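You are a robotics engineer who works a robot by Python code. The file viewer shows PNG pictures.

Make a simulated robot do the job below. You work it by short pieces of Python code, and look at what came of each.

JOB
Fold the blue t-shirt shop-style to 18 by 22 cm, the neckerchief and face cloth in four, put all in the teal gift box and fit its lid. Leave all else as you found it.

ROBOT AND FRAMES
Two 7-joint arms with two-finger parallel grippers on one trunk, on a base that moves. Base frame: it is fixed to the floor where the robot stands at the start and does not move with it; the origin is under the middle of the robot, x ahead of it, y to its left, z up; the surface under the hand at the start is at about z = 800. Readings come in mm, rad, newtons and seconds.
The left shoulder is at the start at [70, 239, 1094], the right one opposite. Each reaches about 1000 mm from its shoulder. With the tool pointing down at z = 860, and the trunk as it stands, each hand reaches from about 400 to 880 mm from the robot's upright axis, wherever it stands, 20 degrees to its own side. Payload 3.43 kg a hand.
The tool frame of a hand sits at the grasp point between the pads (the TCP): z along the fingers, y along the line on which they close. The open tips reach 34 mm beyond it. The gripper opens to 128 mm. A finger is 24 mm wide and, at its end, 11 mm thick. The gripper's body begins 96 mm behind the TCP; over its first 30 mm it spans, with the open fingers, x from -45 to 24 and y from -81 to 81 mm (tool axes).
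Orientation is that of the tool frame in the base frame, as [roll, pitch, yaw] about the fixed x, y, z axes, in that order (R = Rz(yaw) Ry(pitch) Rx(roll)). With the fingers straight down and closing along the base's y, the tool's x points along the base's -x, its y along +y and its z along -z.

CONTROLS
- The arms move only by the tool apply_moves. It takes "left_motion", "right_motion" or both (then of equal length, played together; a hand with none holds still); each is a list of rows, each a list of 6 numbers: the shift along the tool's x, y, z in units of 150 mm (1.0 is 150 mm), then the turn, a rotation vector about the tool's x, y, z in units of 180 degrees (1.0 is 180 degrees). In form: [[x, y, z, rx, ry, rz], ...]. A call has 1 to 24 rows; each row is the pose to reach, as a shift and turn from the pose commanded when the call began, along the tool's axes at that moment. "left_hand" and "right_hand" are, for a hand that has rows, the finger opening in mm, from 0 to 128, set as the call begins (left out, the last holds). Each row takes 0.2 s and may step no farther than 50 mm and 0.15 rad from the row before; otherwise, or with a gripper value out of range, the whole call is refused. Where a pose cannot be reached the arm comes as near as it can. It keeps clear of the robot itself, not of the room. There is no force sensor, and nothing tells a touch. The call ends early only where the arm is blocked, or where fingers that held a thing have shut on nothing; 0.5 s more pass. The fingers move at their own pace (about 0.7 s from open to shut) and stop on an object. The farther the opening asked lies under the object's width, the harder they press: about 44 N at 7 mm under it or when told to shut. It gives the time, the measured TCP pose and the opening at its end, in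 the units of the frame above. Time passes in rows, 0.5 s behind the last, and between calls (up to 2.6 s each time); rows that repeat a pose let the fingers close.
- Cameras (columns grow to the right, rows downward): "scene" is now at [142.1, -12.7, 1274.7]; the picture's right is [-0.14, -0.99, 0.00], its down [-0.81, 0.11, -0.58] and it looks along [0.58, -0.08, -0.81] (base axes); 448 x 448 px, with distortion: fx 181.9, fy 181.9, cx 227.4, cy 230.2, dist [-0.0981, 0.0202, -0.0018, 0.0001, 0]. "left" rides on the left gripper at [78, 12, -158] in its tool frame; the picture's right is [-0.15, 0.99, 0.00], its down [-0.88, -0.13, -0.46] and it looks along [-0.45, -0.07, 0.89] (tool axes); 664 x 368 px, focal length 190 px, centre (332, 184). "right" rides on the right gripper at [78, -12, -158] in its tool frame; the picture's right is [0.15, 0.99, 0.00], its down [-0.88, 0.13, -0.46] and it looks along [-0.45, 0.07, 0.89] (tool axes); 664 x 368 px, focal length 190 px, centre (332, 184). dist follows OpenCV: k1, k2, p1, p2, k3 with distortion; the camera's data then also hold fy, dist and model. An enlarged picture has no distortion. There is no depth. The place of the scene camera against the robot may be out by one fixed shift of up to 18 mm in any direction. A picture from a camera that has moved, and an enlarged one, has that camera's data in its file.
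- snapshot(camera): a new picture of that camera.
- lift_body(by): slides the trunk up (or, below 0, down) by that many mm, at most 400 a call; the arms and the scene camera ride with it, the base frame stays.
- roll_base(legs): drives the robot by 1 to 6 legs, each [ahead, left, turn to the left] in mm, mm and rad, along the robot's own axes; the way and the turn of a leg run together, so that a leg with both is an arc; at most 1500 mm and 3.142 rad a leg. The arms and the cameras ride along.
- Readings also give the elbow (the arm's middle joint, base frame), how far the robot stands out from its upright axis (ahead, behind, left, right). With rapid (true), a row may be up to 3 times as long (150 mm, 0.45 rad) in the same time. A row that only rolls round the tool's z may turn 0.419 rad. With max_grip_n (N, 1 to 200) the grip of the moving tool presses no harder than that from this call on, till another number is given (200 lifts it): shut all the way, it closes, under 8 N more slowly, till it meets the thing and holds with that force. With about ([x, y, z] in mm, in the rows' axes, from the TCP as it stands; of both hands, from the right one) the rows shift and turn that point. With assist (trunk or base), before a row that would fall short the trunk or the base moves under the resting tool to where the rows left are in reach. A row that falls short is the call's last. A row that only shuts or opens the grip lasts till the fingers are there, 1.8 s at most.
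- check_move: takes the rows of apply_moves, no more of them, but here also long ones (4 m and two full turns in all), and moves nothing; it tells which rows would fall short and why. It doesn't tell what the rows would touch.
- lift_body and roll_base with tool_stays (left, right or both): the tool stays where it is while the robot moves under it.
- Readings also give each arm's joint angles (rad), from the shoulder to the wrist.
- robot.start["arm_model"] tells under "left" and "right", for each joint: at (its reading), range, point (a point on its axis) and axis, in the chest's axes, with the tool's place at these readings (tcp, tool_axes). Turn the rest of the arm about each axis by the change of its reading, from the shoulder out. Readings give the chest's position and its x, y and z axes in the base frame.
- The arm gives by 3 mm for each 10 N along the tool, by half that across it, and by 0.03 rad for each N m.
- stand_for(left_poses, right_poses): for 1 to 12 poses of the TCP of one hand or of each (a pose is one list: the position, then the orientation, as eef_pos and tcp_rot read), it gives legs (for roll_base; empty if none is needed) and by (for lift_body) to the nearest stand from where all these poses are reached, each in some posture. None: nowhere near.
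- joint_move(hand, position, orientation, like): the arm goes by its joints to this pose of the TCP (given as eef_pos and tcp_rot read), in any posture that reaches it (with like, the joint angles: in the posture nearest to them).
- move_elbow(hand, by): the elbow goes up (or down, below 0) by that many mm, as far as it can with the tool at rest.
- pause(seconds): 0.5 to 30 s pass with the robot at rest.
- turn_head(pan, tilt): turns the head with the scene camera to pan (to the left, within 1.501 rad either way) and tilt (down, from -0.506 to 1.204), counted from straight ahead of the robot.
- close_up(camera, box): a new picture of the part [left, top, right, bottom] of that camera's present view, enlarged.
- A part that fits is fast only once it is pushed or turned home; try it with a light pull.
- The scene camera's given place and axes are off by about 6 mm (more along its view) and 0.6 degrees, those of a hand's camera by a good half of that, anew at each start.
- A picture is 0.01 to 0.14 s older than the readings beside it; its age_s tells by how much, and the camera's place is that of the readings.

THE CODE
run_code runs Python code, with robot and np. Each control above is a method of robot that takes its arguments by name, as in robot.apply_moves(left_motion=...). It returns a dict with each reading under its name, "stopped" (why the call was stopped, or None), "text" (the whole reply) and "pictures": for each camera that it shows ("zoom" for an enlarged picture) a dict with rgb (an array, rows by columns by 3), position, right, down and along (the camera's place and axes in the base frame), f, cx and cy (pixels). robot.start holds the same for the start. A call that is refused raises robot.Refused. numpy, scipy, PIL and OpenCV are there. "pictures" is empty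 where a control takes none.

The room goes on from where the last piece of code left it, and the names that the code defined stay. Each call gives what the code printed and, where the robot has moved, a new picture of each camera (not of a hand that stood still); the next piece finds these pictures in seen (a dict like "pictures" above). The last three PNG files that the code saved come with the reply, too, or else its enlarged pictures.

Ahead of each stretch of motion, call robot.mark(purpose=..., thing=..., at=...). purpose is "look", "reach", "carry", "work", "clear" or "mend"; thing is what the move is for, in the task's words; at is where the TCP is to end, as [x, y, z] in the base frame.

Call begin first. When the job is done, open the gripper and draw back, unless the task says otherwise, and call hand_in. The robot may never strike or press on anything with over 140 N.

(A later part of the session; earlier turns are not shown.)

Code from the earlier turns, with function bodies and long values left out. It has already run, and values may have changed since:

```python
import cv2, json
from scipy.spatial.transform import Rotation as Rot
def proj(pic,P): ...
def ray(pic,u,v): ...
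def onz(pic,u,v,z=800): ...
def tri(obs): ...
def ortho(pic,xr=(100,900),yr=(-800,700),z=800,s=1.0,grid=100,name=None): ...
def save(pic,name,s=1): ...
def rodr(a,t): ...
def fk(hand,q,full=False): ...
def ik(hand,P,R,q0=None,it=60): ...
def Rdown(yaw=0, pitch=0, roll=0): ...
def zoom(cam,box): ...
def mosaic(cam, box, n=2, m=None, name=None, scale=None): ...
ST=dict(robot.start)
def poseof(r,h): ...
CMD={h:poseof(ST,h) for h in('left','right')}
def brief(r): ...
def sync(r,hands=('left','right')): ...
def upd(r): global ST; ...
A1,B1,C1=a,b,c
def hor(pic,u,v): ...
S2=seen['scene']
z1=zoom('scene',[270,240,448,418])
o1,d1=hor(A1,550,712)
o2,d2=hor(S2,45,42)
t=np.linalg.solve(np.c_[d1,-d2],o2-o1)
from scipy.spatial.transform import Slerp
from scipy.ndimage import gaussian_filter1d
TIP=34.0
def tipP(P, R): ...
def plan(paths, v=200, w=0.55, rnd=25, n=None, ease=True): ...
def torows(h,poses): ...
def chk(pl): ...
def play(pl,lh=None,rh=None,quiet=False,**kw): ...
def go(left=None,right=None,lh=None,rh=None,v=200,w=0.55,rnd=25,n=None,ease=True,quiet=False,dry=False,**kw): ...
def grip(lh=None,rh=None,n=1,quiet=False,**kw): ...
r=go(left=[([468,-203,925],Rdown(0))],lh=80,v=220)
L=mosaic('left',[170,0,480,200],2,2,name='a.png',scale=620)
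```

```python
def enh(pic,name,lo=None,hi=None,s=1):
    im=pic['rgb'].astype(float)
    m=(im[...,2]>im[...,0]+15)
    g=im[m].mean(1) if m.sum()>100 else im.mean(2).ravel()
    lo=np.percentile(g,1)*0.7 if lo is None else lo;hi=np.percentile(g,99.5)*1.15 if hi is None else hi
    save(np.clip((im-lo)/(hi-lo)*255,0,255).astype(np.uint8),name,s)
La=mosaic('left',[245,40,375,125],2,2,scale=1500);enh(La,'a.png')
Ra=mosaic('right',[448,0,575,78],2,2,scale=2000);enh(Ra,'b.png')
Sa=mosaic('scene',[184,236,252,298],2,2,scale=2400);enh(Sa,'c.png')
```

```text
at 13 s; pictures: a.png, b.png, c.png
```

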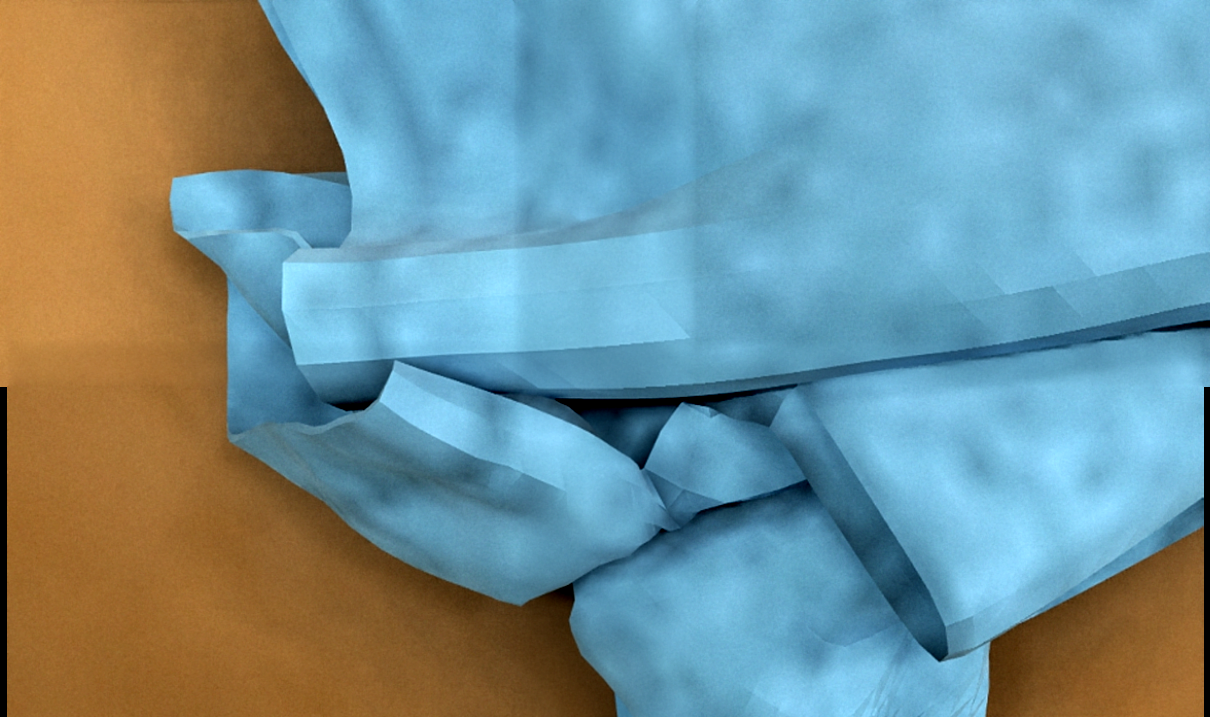

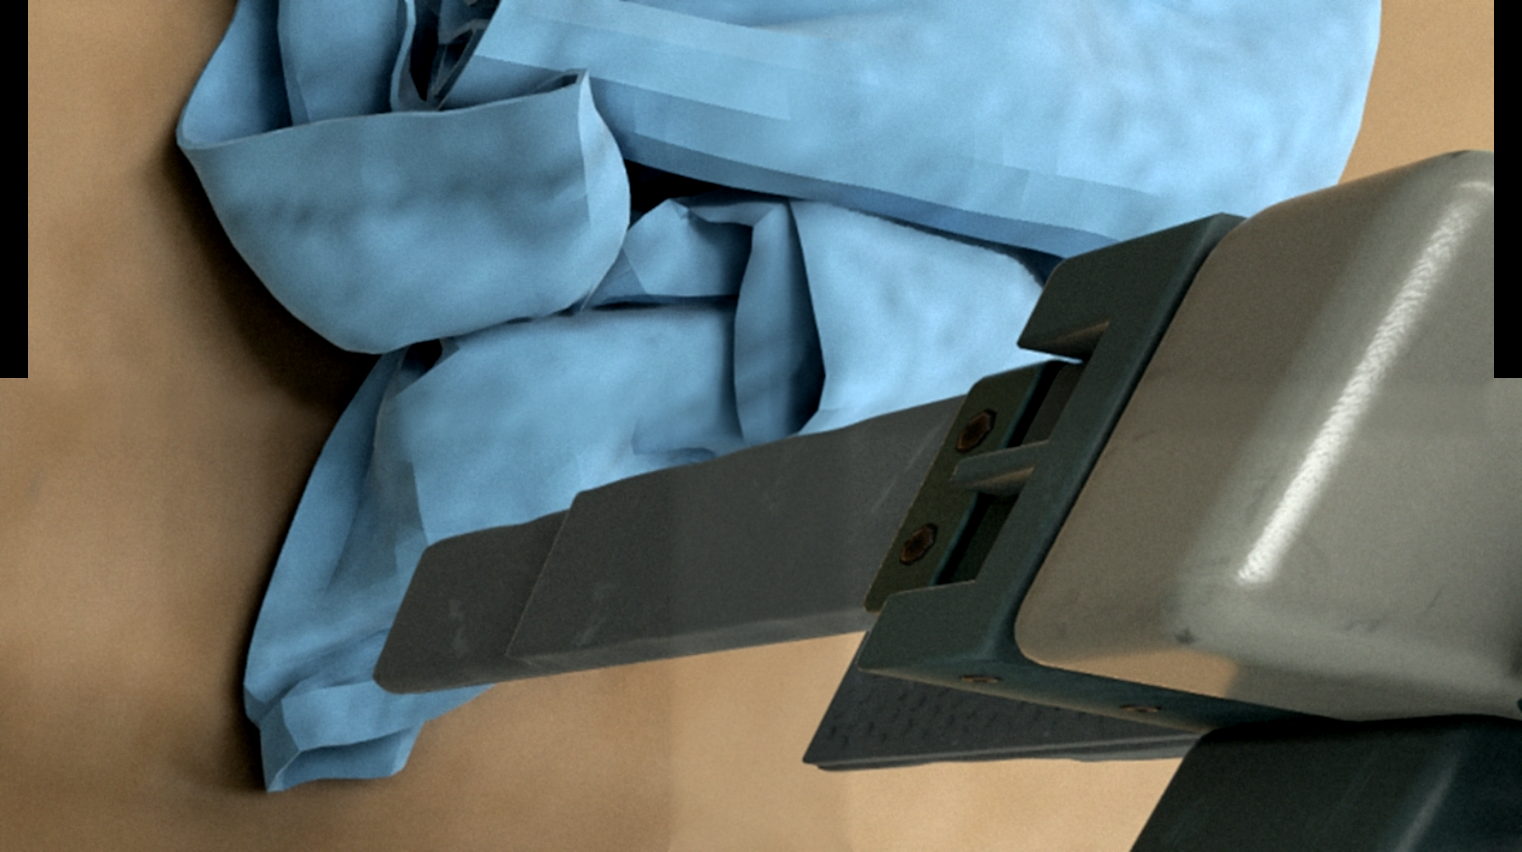

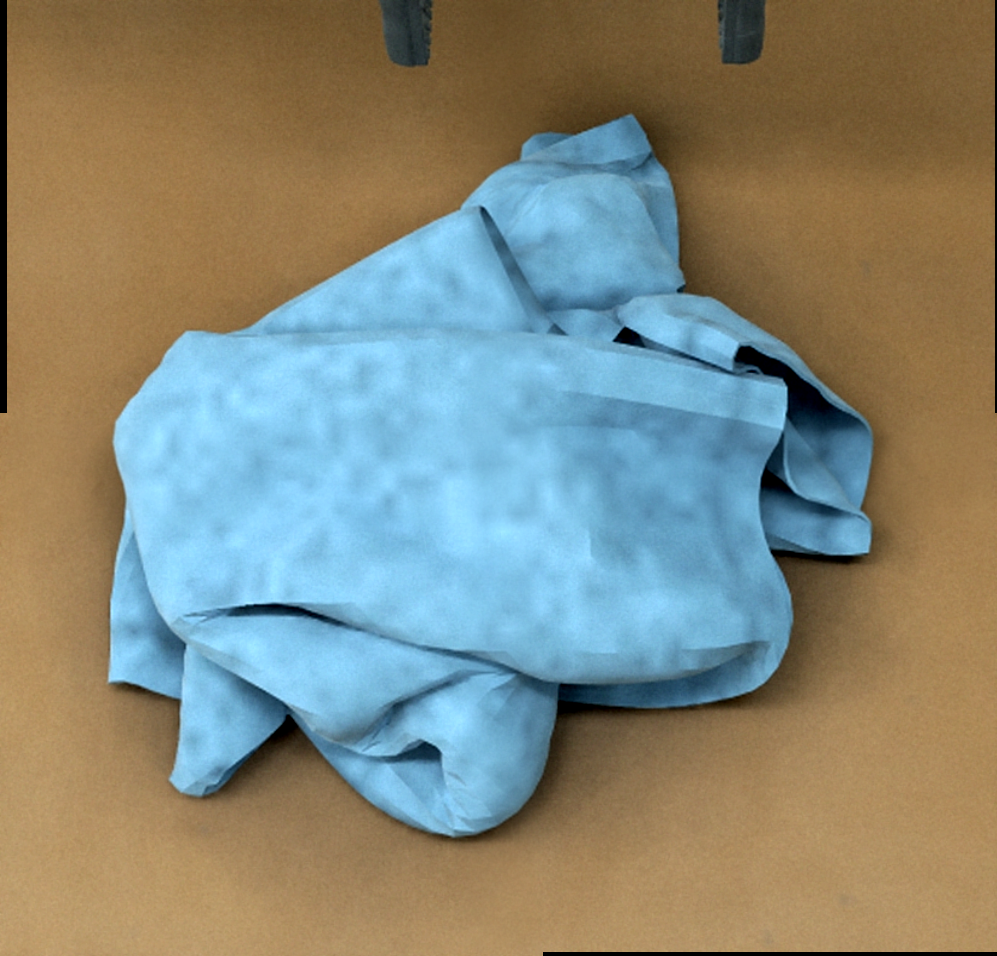

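```python
np.set_printoptions(precision=1,suppress=True)
print('H1',tri([(La,396,361),(Ra,588,71),(Sa,739,344)]))
print('H1b',tri([(La,379,400),(Ra,578,84),(Sa,733,370)]))
print('hem bend',tri([(La,230,438),(Ra,183,143),(Sa,870,432)]))
print('flap low',tri([(La,522,604),(Ra,378,353)]))
print('seam',tri([(La,668,528),(Ra,580,312)]))
print('top fold end',tri([(La,297,364),(Ra,474,56),(Sa,785,381)]))
print('band end',tri([(La,942,660),(Sa,483,206)]))
print('sleeve',tri([(L,573,519),(Ra,268,791),(Sa,632,114)]))
print('mid bump',tri([(La,683,403),(Ra,668,199)]))
```

```text
H1 (array([ 380.3, -244. ,  874.2]), [5.3, 2.5, 4.6])
H1b (array([ 380.2, -244.4,  868.5]), [3.3, 1.9, 2.4])
hem bend (array([ 381.6, -285.7,  812.8]), [4.1, 3.3, 2.6])
flap low (array([ 412.1, -238.1,  830.1]), [1.9, 1.9])
seam (array([ 404.1, -211.1,  847.7]), [1.1, 1.1])
top fold end (array([ 376.7, -258.5,  860.2]), [3.6, 2.7, 2.8])
band end (array([ 424.8, -176.2,  874.8]), [1.2, 1.2])
sleeve (array([ 486.8, -215.6,  813.8]), [3.5, 0.7, 3.6])
mid bump (array([ 387.5, -206.2,  852.7]), [2.0, 2.0])
at 13 s; pictures: none, as the robot has not moved
```

```python
np.set_printoptions(precision=3,suppress=True)
robot.mark(purpose='reach',thing='blue t-shirt',at=[470,-204,835])
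r=go(left=[([470,-204,835],Rdown(0))],v=110)
L=mosaic('left',[260,90,420,200],1,1,name='a.png')
```

```text
t=14.8 stop=None base=[-17.4, -215.2, 0.003] chest=[-15.0, -218.5, 1293.9]
 left: [ 468.2 -204.2  836. ] w=80.3 err=[-1.8 -0.2  1. ] [0.002 0.004 0.002] elbow=[457.0, 113.0, 1194.0] q=[1.358, 0.281, -1.925, 1.836, -1.894, 1.239, -1.494]
 right: [ 639.2 -526.  1198.6] w=128.0 err=[-0.1 -1.4 -0.3] [ 0.002  0.    -0.   ] elbow=[369.0, -729.0, 1384.0] q=[1.85, 0.764, -1.632, 1.51, -1.379, 1.714, -2.389]
at 15 s; pictures: scene, left, a.png
```

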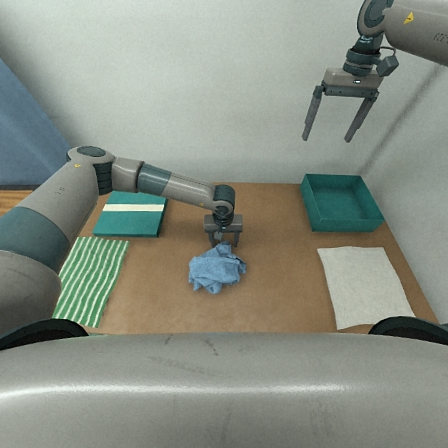

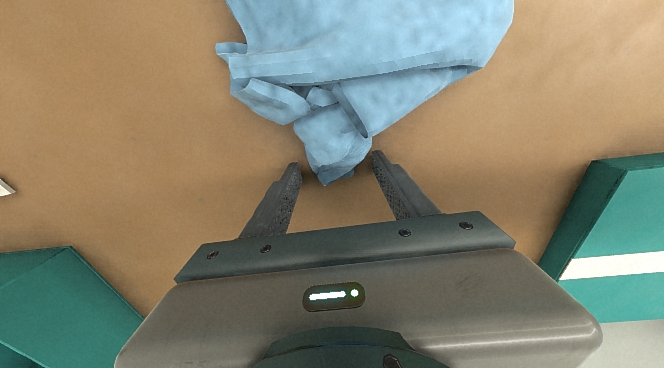

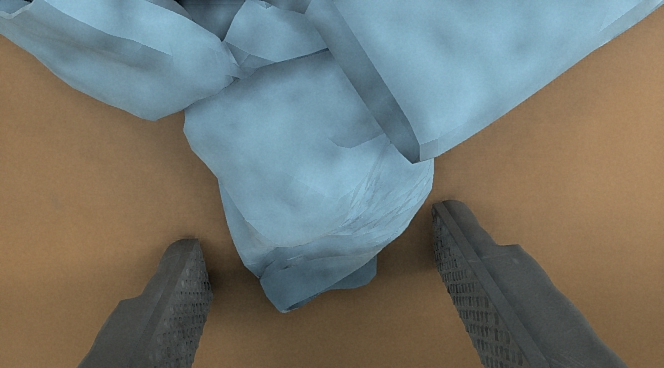

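```python
robot.mark(purpose='work',thing='blue t-shirt',at=[520,-150,1420])
go(left=[([480,-195,1050],Rdown(0)),([520,-150,1420],Rdown(0))],dry=True)
r=grip(lh=0)
r=go(left=[([480,-195,1050],Rdown(0)),([520,-150,1420],Rdown(0))],v=200,rnd=60)
```

```text
17 rows every row is in reach
t=16.4 stop=None base=[-17.4, -215.2, 0.003] chest=[-15.1, -218.4, 1294.0]
 left: [ 468.4 -203.6  836.2] w=4.4 err=[-1.6  0.4  1.2] [-0.002  0.002  0.002] elbow=[456.0, 114.0, 1194.0] q=[1.356, 0.284, -1.923, 1.84, -1.897, 1.236, -1.494]
 right: [ 639.1 -525.8 1198.7] w=128.0 err=[-0.2 -1.2 -0.2] [ 0.002  0.    -0.   ] elbow=[369.0, -729.0, 1384.0] q=[1.85, 0.764, -1.632, 1.51, -1.379, 1.712, -2.389]
t=20.4 stop=None base=[-17.5, -215.2, 0.003] chest=[-15.1, -218.1, 1293.8]
 left: [ 519.  -149.6 1421.2] w=4.4 err=[-1.   0.4  1.2] [-0.004  0.002  0.002] elbow=[364.0, 140.0, 1561.0] q=[2.278, 0.353, -1.634, 1.47, -0.92, 1.805, -1.965]
 right: [ 639.4 -525.7 1198.5] w=128.0 err=[ 0.1 -1.1 -0.4] [ 0.002  0.    -0.   ] elbow=[370.0, -729.0, 1384.0] q=[1.85, 0.764, -1.632, 1.508, -1.379, 1.714, -2.389]
at 20 s; pictures: scene, left
```

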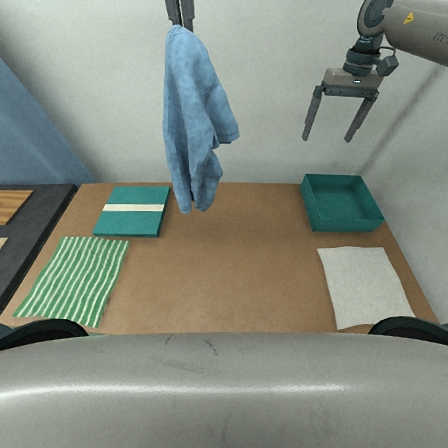

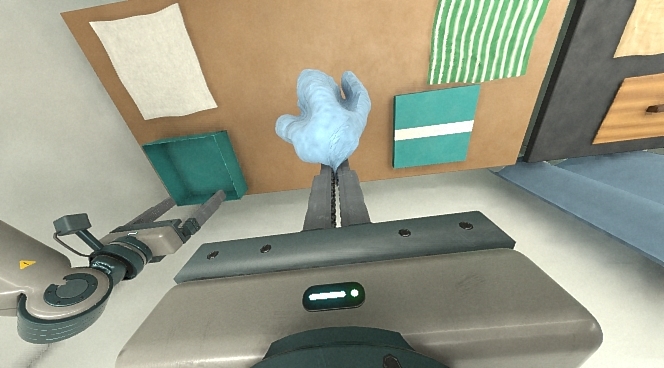

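```python
Sa=mosaic('scene',[150,10,250,222],2,4,scale=1000);enh(Sa,'a.png')
La=mosaic('left',[265,55,385,180],1,2,scale=1000);enh(La,'b.png')
r=robot.snapshot(camera='right');save(r['pictures']['right'],'c.png')
```

```text
at 22 s; pictures: a.png, b.png, c.png
```

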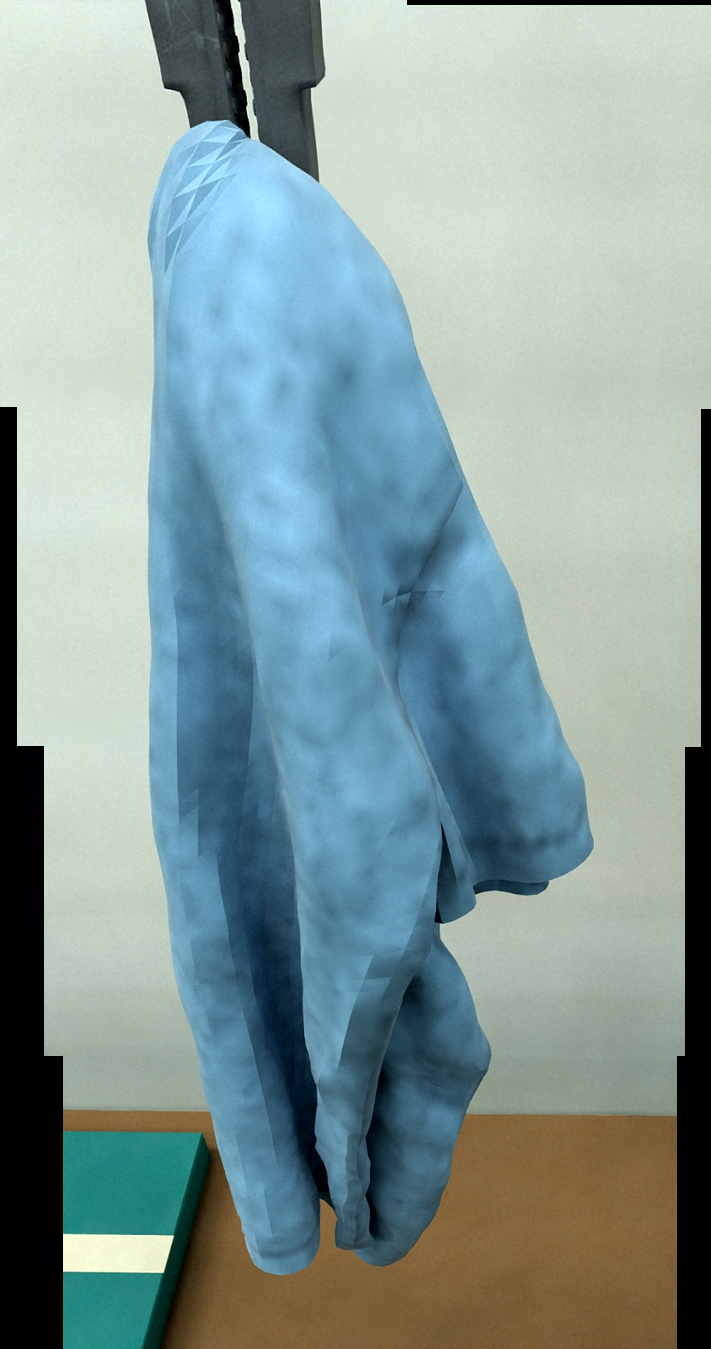

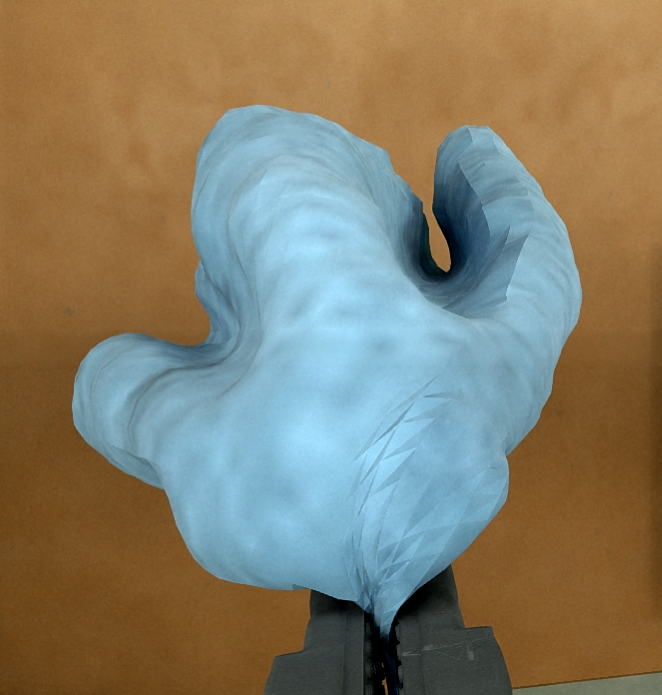

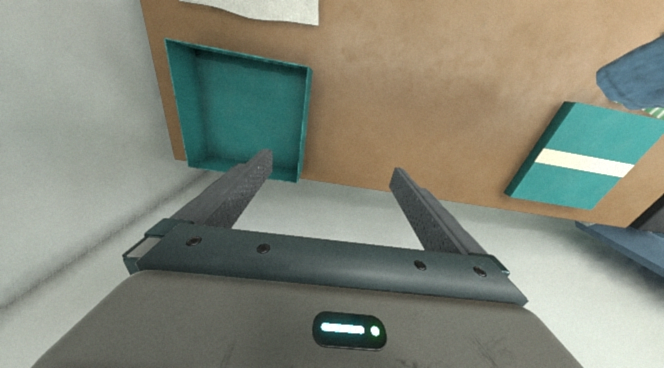

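```python
Ra=mosaic('right',[584,20,664,125],1,2,scale=1100);enh(Ra,'c.png')
np.set_printoptions(precision=0,suppress=True)
print('flap',tri([(Sa,593,850),(La,73,400)]))
print('left fold low',tri([(Sa,275,1272),(La,470,126)]))
print('mid fold',tri([(Sa,400,1000),(La,245,106)]))
Sb=mosaic('scene',[195,110,245,160],1,1);enh(Sb,'a.png',s=1.6)
Sc=mosaic('scene',[170,160,228,218],1,1);enh(Sc,'b.png',s=1.6)
```

```text
flap (array([ 488., -241., 1260.]), [2.1, 2.1])
left fold low (array([ 425.,  -94., 1086.]), [1.1, 1.1])
mid fold (array([ 417., -173., 1247.]), [1.5, 1.5])
at 22 s; pictures: c.png, a.png, b.png
```

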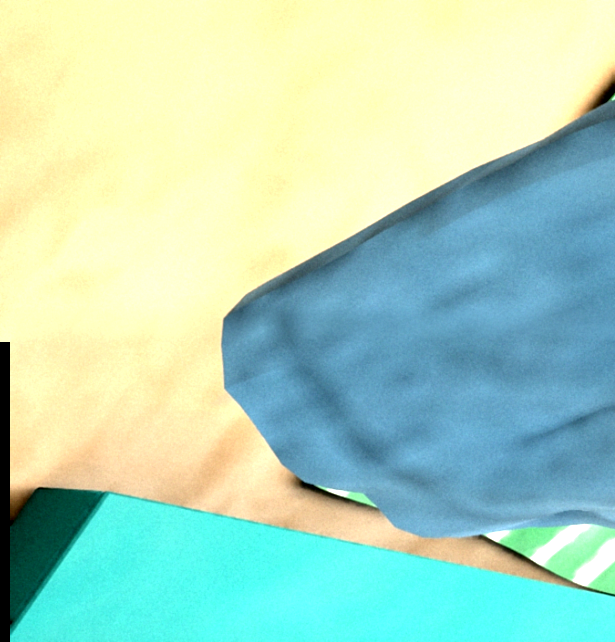

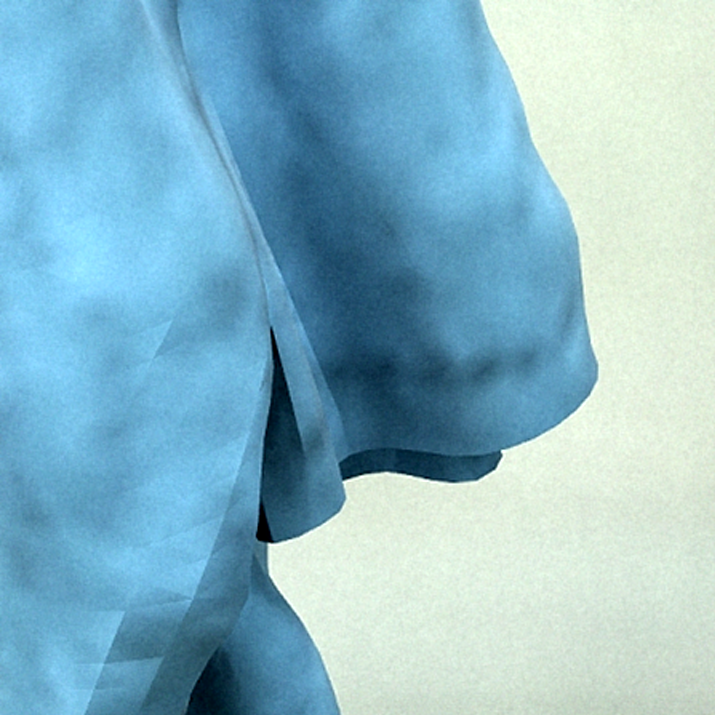

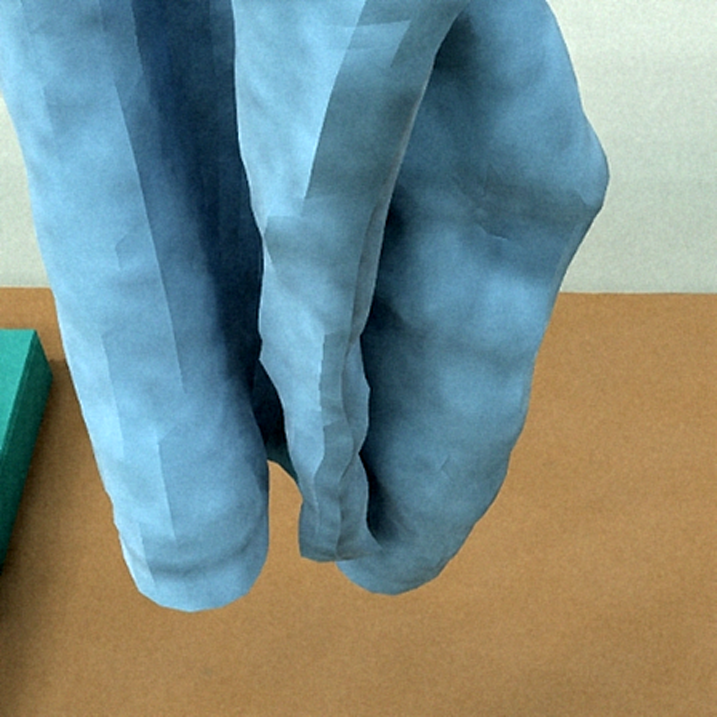

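```python
print('lowest',tri([(Sa,385,1266),(Ra,224,350)]))
Sa0,La0,Ra0=Sa,La,Ra
robot.mark(purpose='look',thing='blue t-shirt',at=[520,-190,1420])
r=go(left=[([520,-190,1420],Rdown(110))],w=0.7)
Sa=mosaic('scene',[160,10,280,230],2,4,scale=950);enh(Sa,'a.png')
La=mosaic('left',[265,55,385,180],1,2,scale=900);enh(La,'b.png')
```

```text
lowest (array([ 487., -135., 1018.]), [2.7, 2.7])
t=25.4 stop=None base=[-17.5, -215.2, 0.003] chest=[-15.4, -218.4, 1293.2]
 left: [ 519. -190. 1421.] w=4.4 err=[-1. -0.  1.] [-0.  0. -0.] elbow=[308.0, 80.0, 1632.0] q=[2.524, 0.201, -2.047, 1.414, -0.632, 1.573, -0.248]
 right: [ 639. -526. 1199.] w=128.0 err=[ 0. -1. -0.] [ 0.  0. -0.] elbow=[370.0, -729.0, 1383.0] q=[1.85, 0.763, -1.632, 1.508, -1.379, 1.714, -2.389]
at 26 s; pictures: scene, left, a.png, b.png
```

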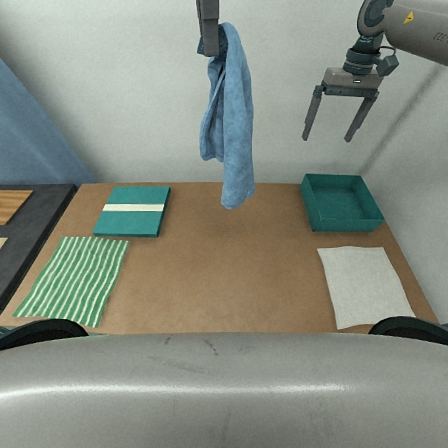

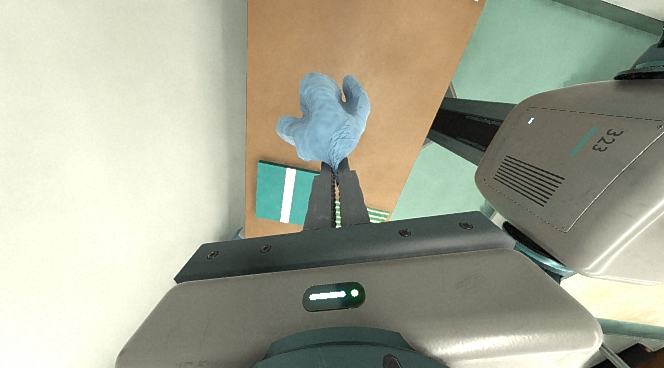

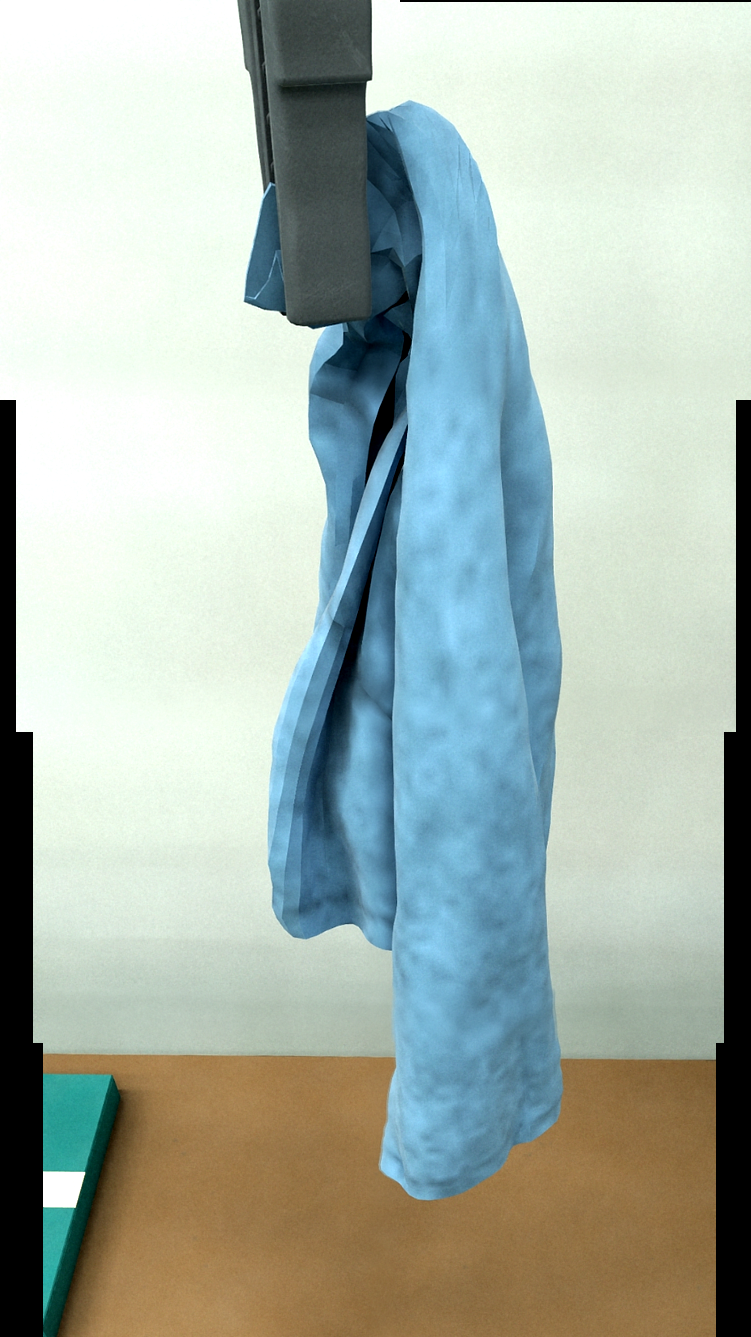

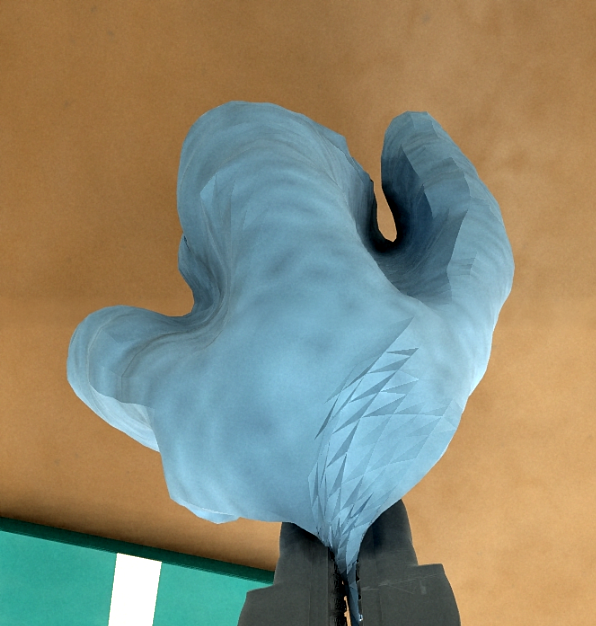

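```python
Sa1,La1=Sa,La
r=go(left=[([500,-200,1420],Rdown(185))],w=0.7)
Sa=mosaic('scene',[160,10,280,230],2,4,scale=950);enh(Sa,'a.png')
```

```text
t=28.8 stop=None base=[-17.4, -215.2, 0.003] chest=[-15.4, -218.5, 1293.4]
 left: [ 499. -200. 1421.] w=4.4 err=[-1. -0.  1.] [ 0.  0. -0.] elbow=[285.0, 68.0, 1650.0] q=[2.595, 0.171, -2.117, 1.461, -0.548, 1.518, 1.042]
 right: [ 639. -526. 1198.] w=128.0 err=[ 0. -1. -0.] [ 0.  0. -0.] elbow=[370.0, -729.0, 1383.0] q=[1.85, 0.763, -1.632, 1.508, -1.379, 1.714, -2.389]
at 29 s; pictures: scene, left, a.png
```

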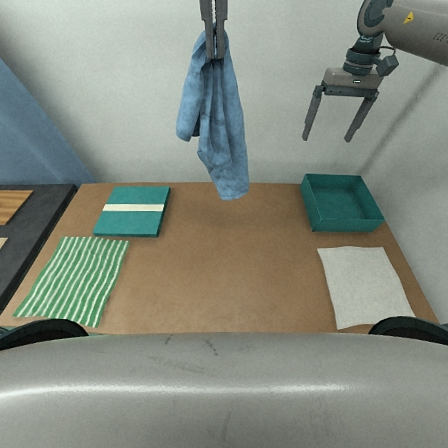

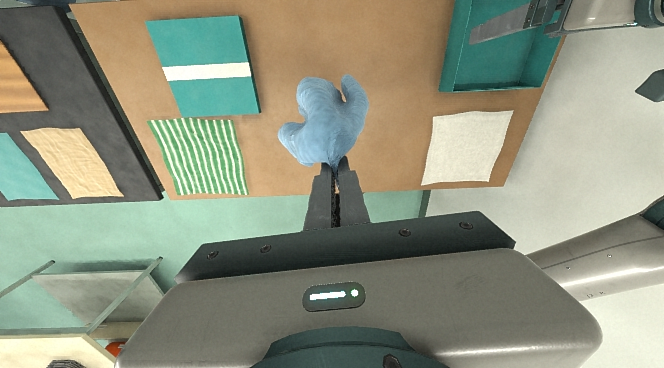

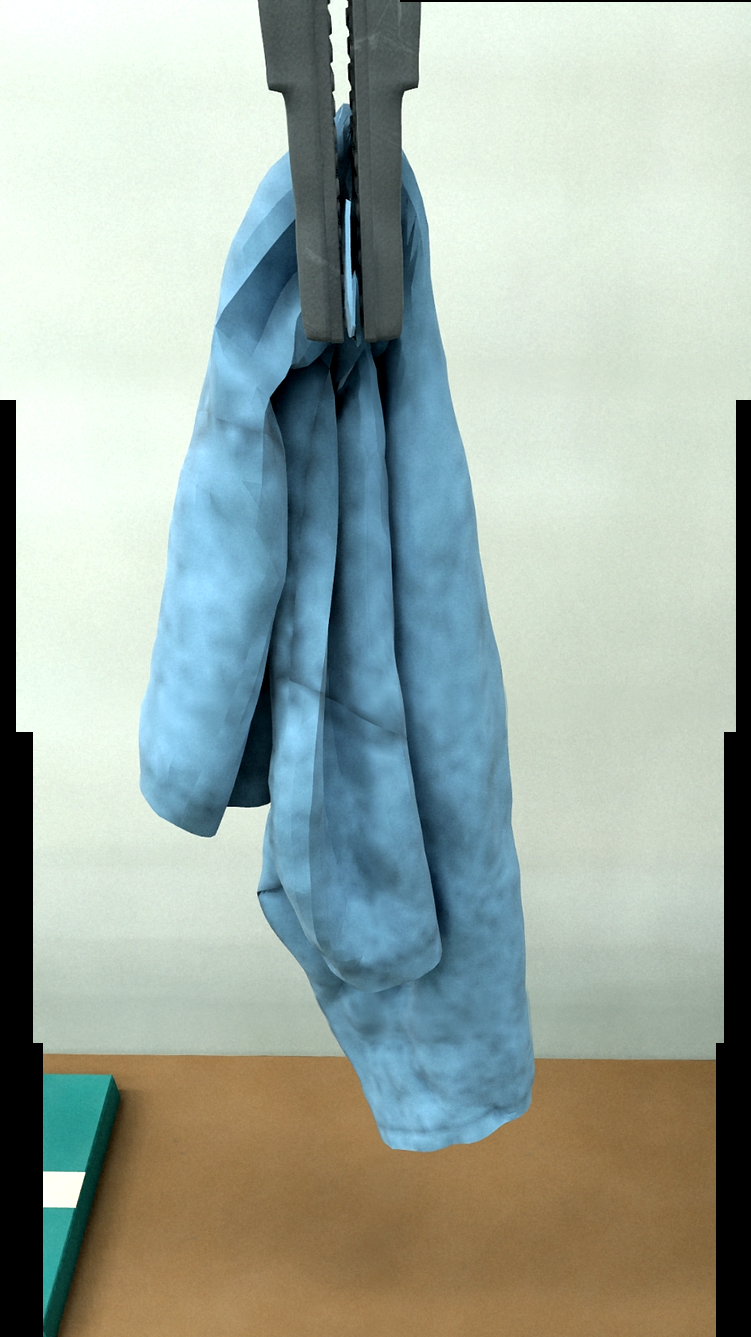

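```python
def moved(pic,A,B):
    # picture taken with the holding hand at pose A, expressed as if the hand were at pose B
    Rr=B[1]@A[1].T
    q=dict(pic);q['position']=Rr@(pic['position']-A[0])+B[0]
    for k in('right','down','along'):q[k]=Rr@pic[k]
    return q
Sa2=Sa
P0=(np.array([520,-150,1420.]),Rdown(0));P1=(np.array([520,-190,1420.]),Rdown(110));P2=CMD['left']
a1=moved(Sa1,P1,P2);a0=moved(Sa0,P0,P2)
def epi(src,u,v,dst,im,col):
    o,d=ray(src,u,v);uv=proj(dst,o+np.outer(np.linspace(250,750,40),d))
    cv2.polylines(im,[uv.astype(np.int32)],False,col,1)
im=a1['rgb'].copy()
for (u,v),col in zip([(322,695),(310,880),(340,982),(405,737),(440,955),(332,370)],[(255,0,0),(0,255,0),(255,255,0),(255,0,255),(0,0,0),(255,128,0)]): epi(Sa2,u,v,a1,im,col)
save(im[250:1100,150:650],'a.png',1.3)
oc=mosaic('left',[0,0,170,210],1,2,scale=600,name='b.png')
```

```text
at 30 s; pictures: a.png, b.png
```

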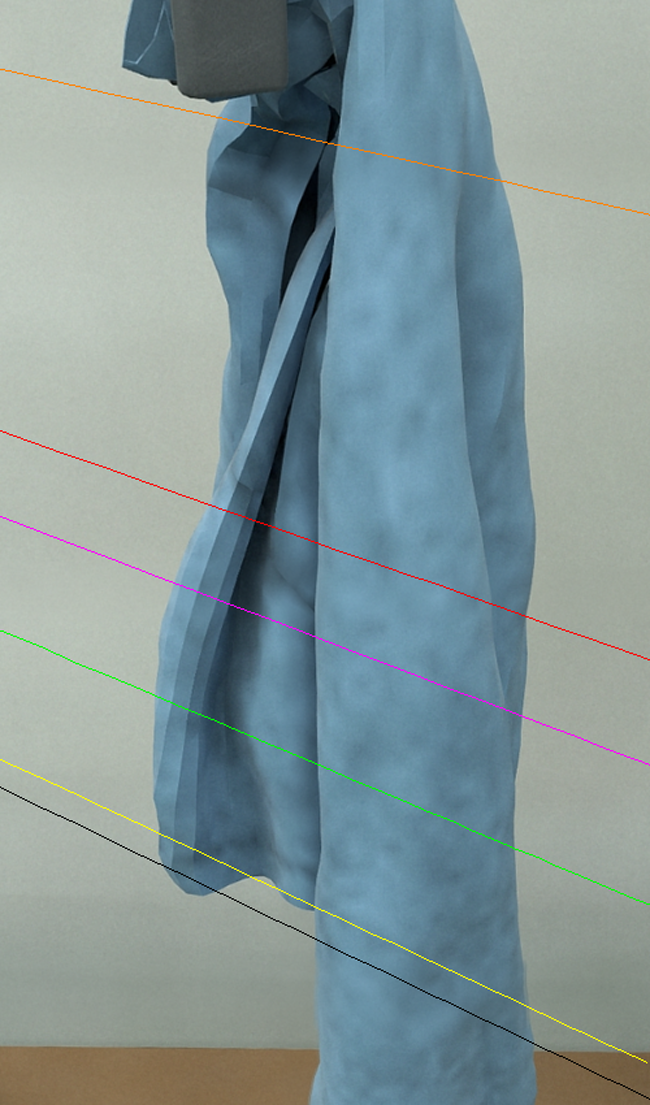

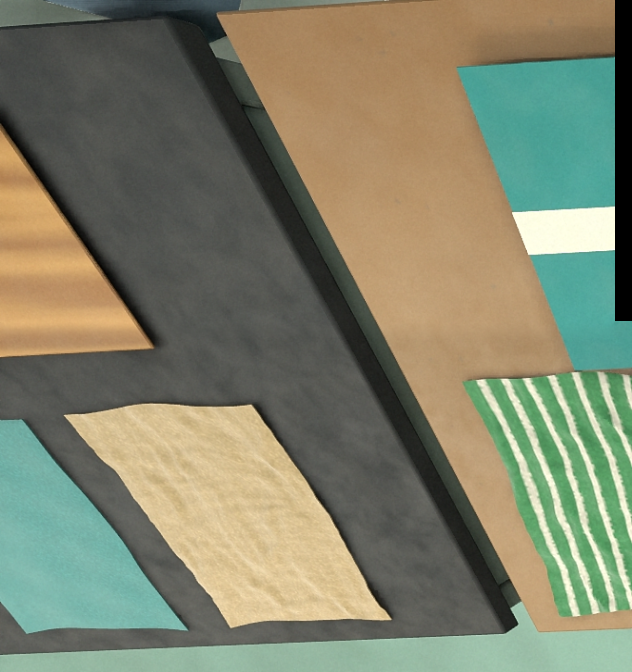

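```python
def cr(u,v):return (u/1.3+150,v/1.3+250)
print('shoulder',tri([(Sa2,305,685),(a1,*cr(238,485))]))
print('seam up',tri([(Sa2,325,480),(a1,*cr(305,270))]))
print('seam low',tri([(Sa2,297,860),(a1,*cr(175,690))]))
print('cuff',tri([(Sa2,335,978),(a1,*cr(185,885))]))
print('armhole side',tri([(Sa2,395,733),(a1,*cr(312,607))]))
print('cuff side',tri([(Sa2,438,962),(a1,*cr(310,908))]))
print('sleeve1 cuff',tri([(Sa2,215,836),(a0,548,888)]),tri([(Sa2,140,785),(a0,593,850)]))
def Rdir(zd,xd):
    z=np.array(zd,float);z/=np.linalg.norm(z);x=np.array(xd,float);x-=z*(x@z);x/=np.linalg.norm(x)
    return np.c_[x,np.cross(z,x),z]
for az in (30,45,60,75,90):
  for xd in ([0,0,1],[0,0,-1]):
    R=Rdir([np.cos(np.radians(az)),np.sin(np.radians(az)),0],xd)
    q,e=ik('right',np.array([560,-200,1230])-ST['chest position'],R)
    print(az,xd,np.round(q,2).tolist(),round(e,3))
```

```text
shoulder (array([ 500., -176., 1300.]), [1.2, 1.2])
seam up (array([ 520., -187., 1352.]), [0.3, 0.3])
seam low (array([ 476., -169., 1242.]), [2.3, 2.3])
cuff (array([ 472., -183., 1183.]), [7.6, 7.6])
armhole side (array([ 514., -208., 1277.]), [2.3, 2.3])
cuff side (array([ 505., -224., 1181.]), [5.6, 5.6])
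sleeve1 cuff (array([ 510., -126., 1235.]), [3.9, 3.9]) (array([ 513., -103., 1255.]), [1.3, 1.3])
30 [0, 0, 1] [1.96, 0.34, -2.26, 2.42, -0.21, -1.5, -0.93] 0.0
30 [0, 0, -1] [0.5, 0.06, -0.41, 2.41, -2.83, 1.25, -2.97] 0.131
45 [0, 0, 1] [1.94, 0.52, -2.25, 2.36, -0.46, -1.08, -0.91] 0.0
45 [0, 0, -1] [0.71, 0.43, -0.74, 2.36, -2.82, 0.95, -2.56] 0.0
60 [0, 0, 1] [1.72, 0.73, -1.96, 2.24, -0.64, -0.53, -0.95] 0.0
60 [0, 0, -1] [1.12, 0.74, -1.22, 2.24, -2.83, 0.43, -2.15] 0.0
75 [0, 0, 1] [1.36, 0.79, -1.48, 2.07, -0.54, 0.05, -1.19] 0.0
75 [0, 0, -1] [1.49, 0.79, -1.66, 2.07, -1.93, -0.11, -2.89] 0.0
90 [0, 0, 1] [1.29, 0.73, -1.36, 1.86, -0.34, 0.48, -1.4] 0.0
90 [0, 0, -1] [1.86, 0.64, -2.18, 1.86, -2.27, -0.64, -2.43] 0.0
at 30 s; pictures: none, as the robot has not moved
```

```python
np.set_printoptions(precision=2,suppress=True)
def xf(p,A,B):return B[1]@A[1].T@(np.asarray(p,float)-A[0])+B[0]
P3=(np.array([560,-190,1420.]),Rdown(255))
tg=xf([492,-173,1282],P2,P3);print(tg)
d=np.array([np.cos(np.radians(60)),np.sin(np.radians(60)),0])
RR=Rdir(d,[0,0,1])
pre=tipP(tg-70*d,RR);print(pre)
robot.mark(purpose='reach',thing='blue t-shirt',at=list(pre))
pl=go(left=[P3],right=[(pre,RR)],w=0.65,dry=True)
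```

```text
[ 531.89 -188.28 1282.  ]
[ 479.89 -278.35 1282.  ]
21 rows every row is in reach
at 30 s; pictures: scene
```

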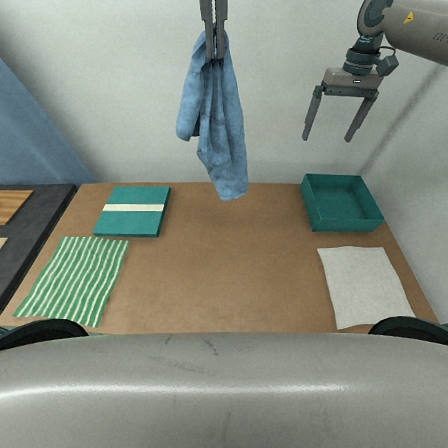

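```python
r=play(pl,rh=40)
Ra=mosaic('right',[240,20,420,220],1,2,scale=800);enh(Ra,'a.png')
Sa=mosaic('scene',[165,20,285,180],2,2,scale=1000);enh(Sa,'b.png')
```

```text
t=35.4 stop=None base=[-17.5, -215.2, 0.003] chest=[-16.2, -218.7, 1294.1]
 left: [ 558.4 -190.4 1420.9] w=4.1 err=[-1.6 -0.4  0.9] [ 0. -0. -0.] elbow=[309.0, 45.1, 1635.0] q=[2.534, 0.113, -2.206, 1.272, -0.546, 1.555, 2.126]
 right: [ 479.2 -279.4 1282.5] w=40.3 err=[-0.7 -1.1  0.5] [ 0. -0.  0.] elbow=[293.0, -798.0, 1386.0] q=[1.997, 0.988, -2.136, 2.52, -0.616, -0.518, -0.925]
at 36 s; pictures: scene, right, left, a.png, b.png
```

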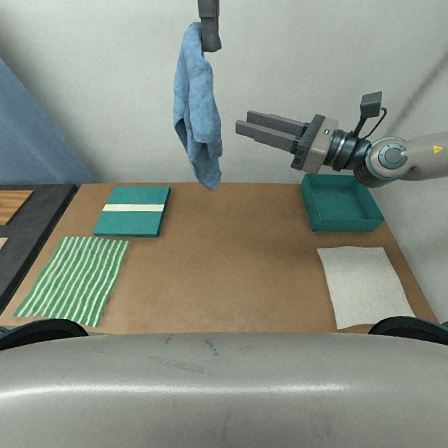

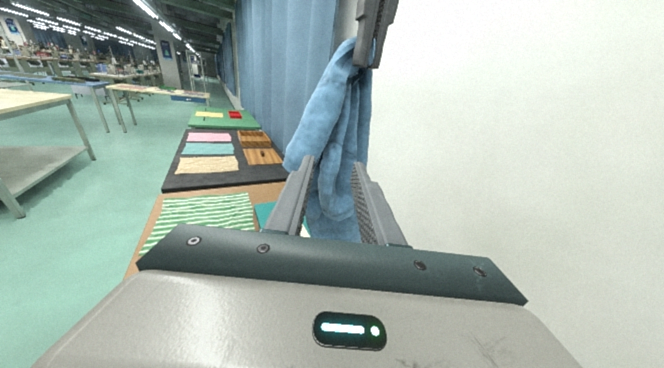

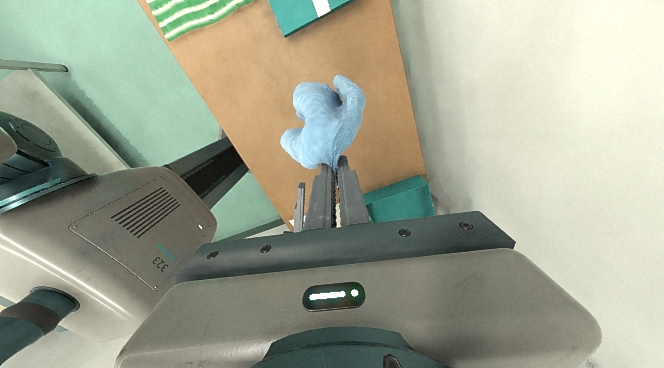

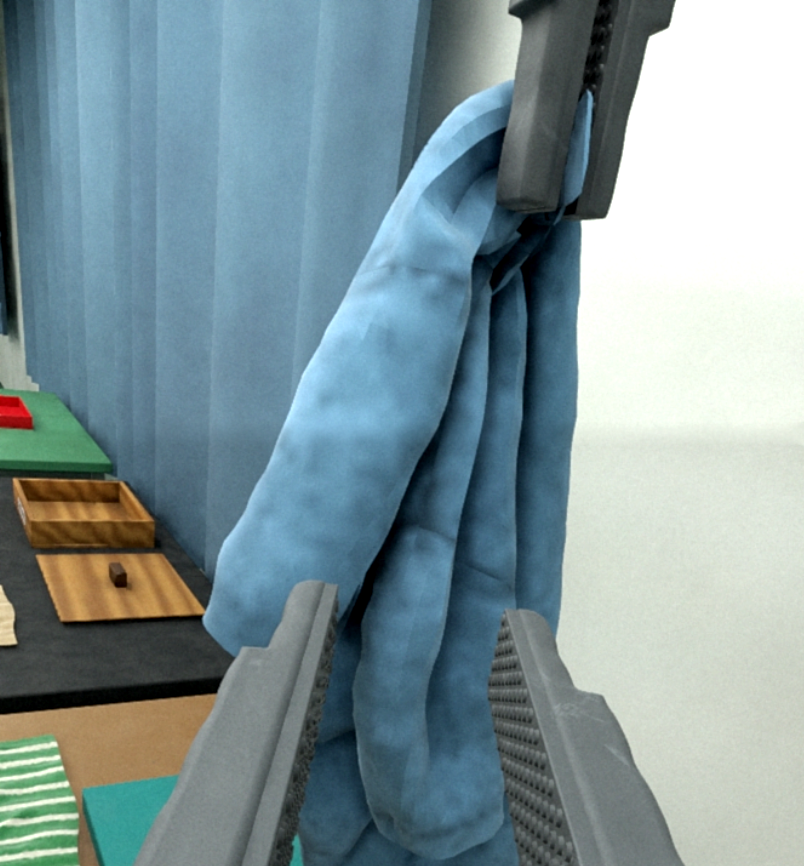

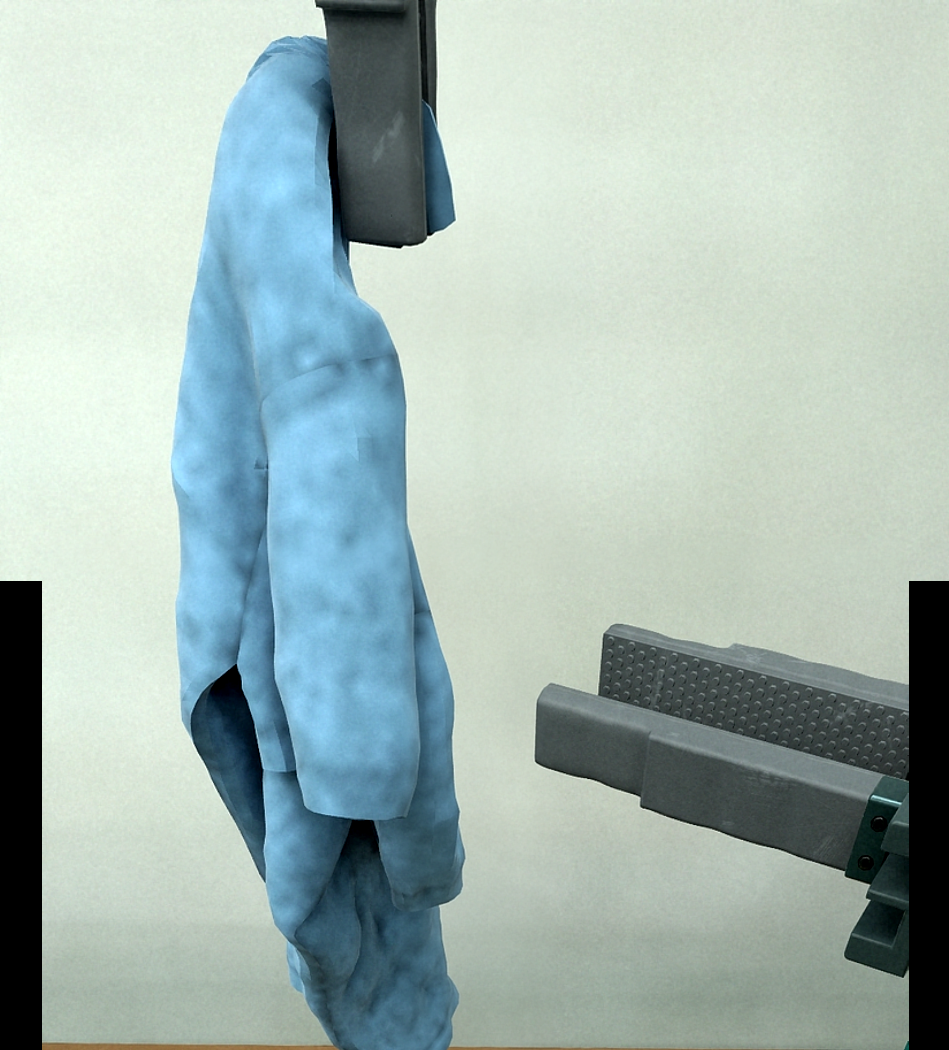

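```python
Sb=mosaic('scene',[168,100,228,196],1,2,scale=1800);enh(Sb,'a.png',lo=10,hi=150)
Rb=mosaic('right',[325,30,395,110],1,2,scale=1800);enh(Rb,'b.png')
```

```text
at 36 s; pictures: a.png, b.png
```

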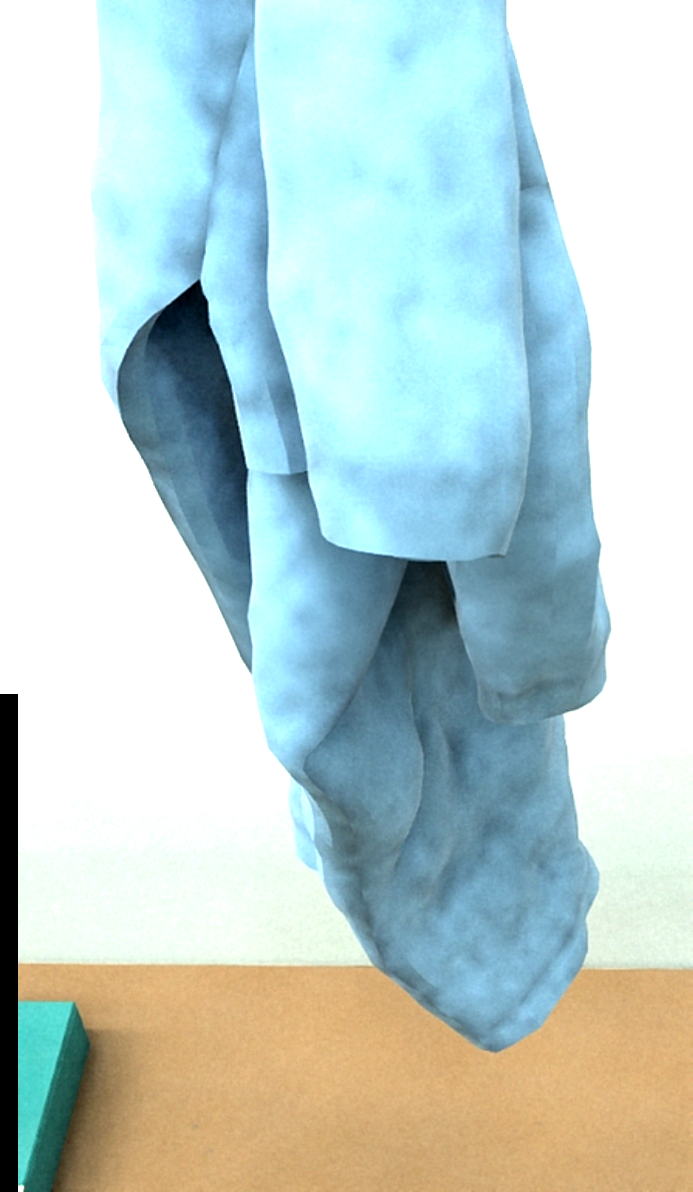

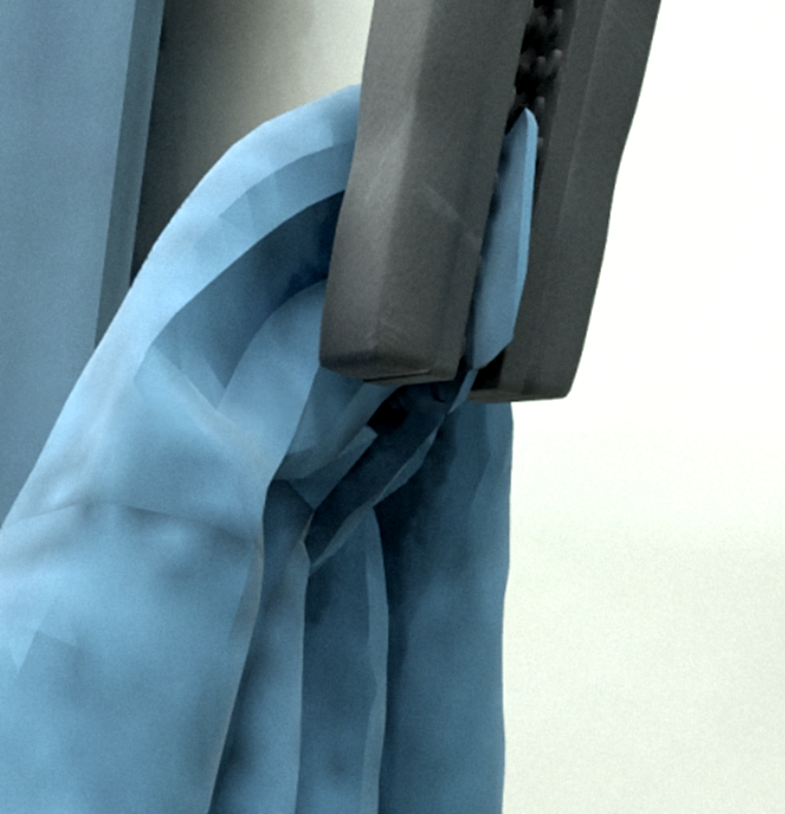

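```python
Pr,Rr=poseof(ST,'right')
def intool(p,h='right'):
    P,R=poseof(ST,h);return R.T@(np.asarray(p)-P)
for nm,obs in [('shoulder2',[(Ra,420,528),(Sa,426,612)]),('sh2b',[(Ra,400,527),(Sa,415,612)]),('cuff2',[(Ra,425,855),(Sa,440,907)]),('cuff2 l',[(Ra,375,835),(Sa,395,905)]),('shoulder1',[(Ra,470,280),(Sa,397,355)]),('cuff1',[(Ra,203,622),(Sa,307,810)]),('tip',[(Ra,577,200),(Sa,455,221)])]:
    p,e=tri(obs);print(nm,p,e,intool(p))
im=Ra['rgb'].copy()
for zz in (34,70,100,130):
  for yy in(-20,20):
    uv=proj(Ra,[Pr+Rr@[-12,yy,zz],Pr+Rr@[12,yy,zz]]).astype(int);cv2.line(im,tuple(map(int,uv[0])),tuple(map(int,uv[1])),(255,0,0),2)
save(im,'a.png')
```

```text
shoulder2 [ 530.4  -194.57 1296.81] [2.9, 2.9] [14.1   2.01 99.1 ]
sh2b [ 525.52 -190.93 1297.34] [4.3, 4.3] [14.64 -4.04 99.81]
cuff2 [ 559.14 -193.2  1154.28] [1.9, 1.9] [-128.55   25.77  114.34]
cuff2 l [ 546.89 -173.36 1158.79] [6.5, 6.5] [-123.99    5.26  125.42]
shoulder1 [ 537.07 -188.82 1367.53] [0.9, 0.9] [ 84.79   5.13 107.56]
cuff1 [ 475.29 -150.45 1251.39] [5.2, 5.2] [-31.13 -67.91 109.68]
tip [ 556.04 -206.99 1391.98] [1.9, 1.9] [109.17  30.72 101.35]
at 36 s; pictures: a.png
```

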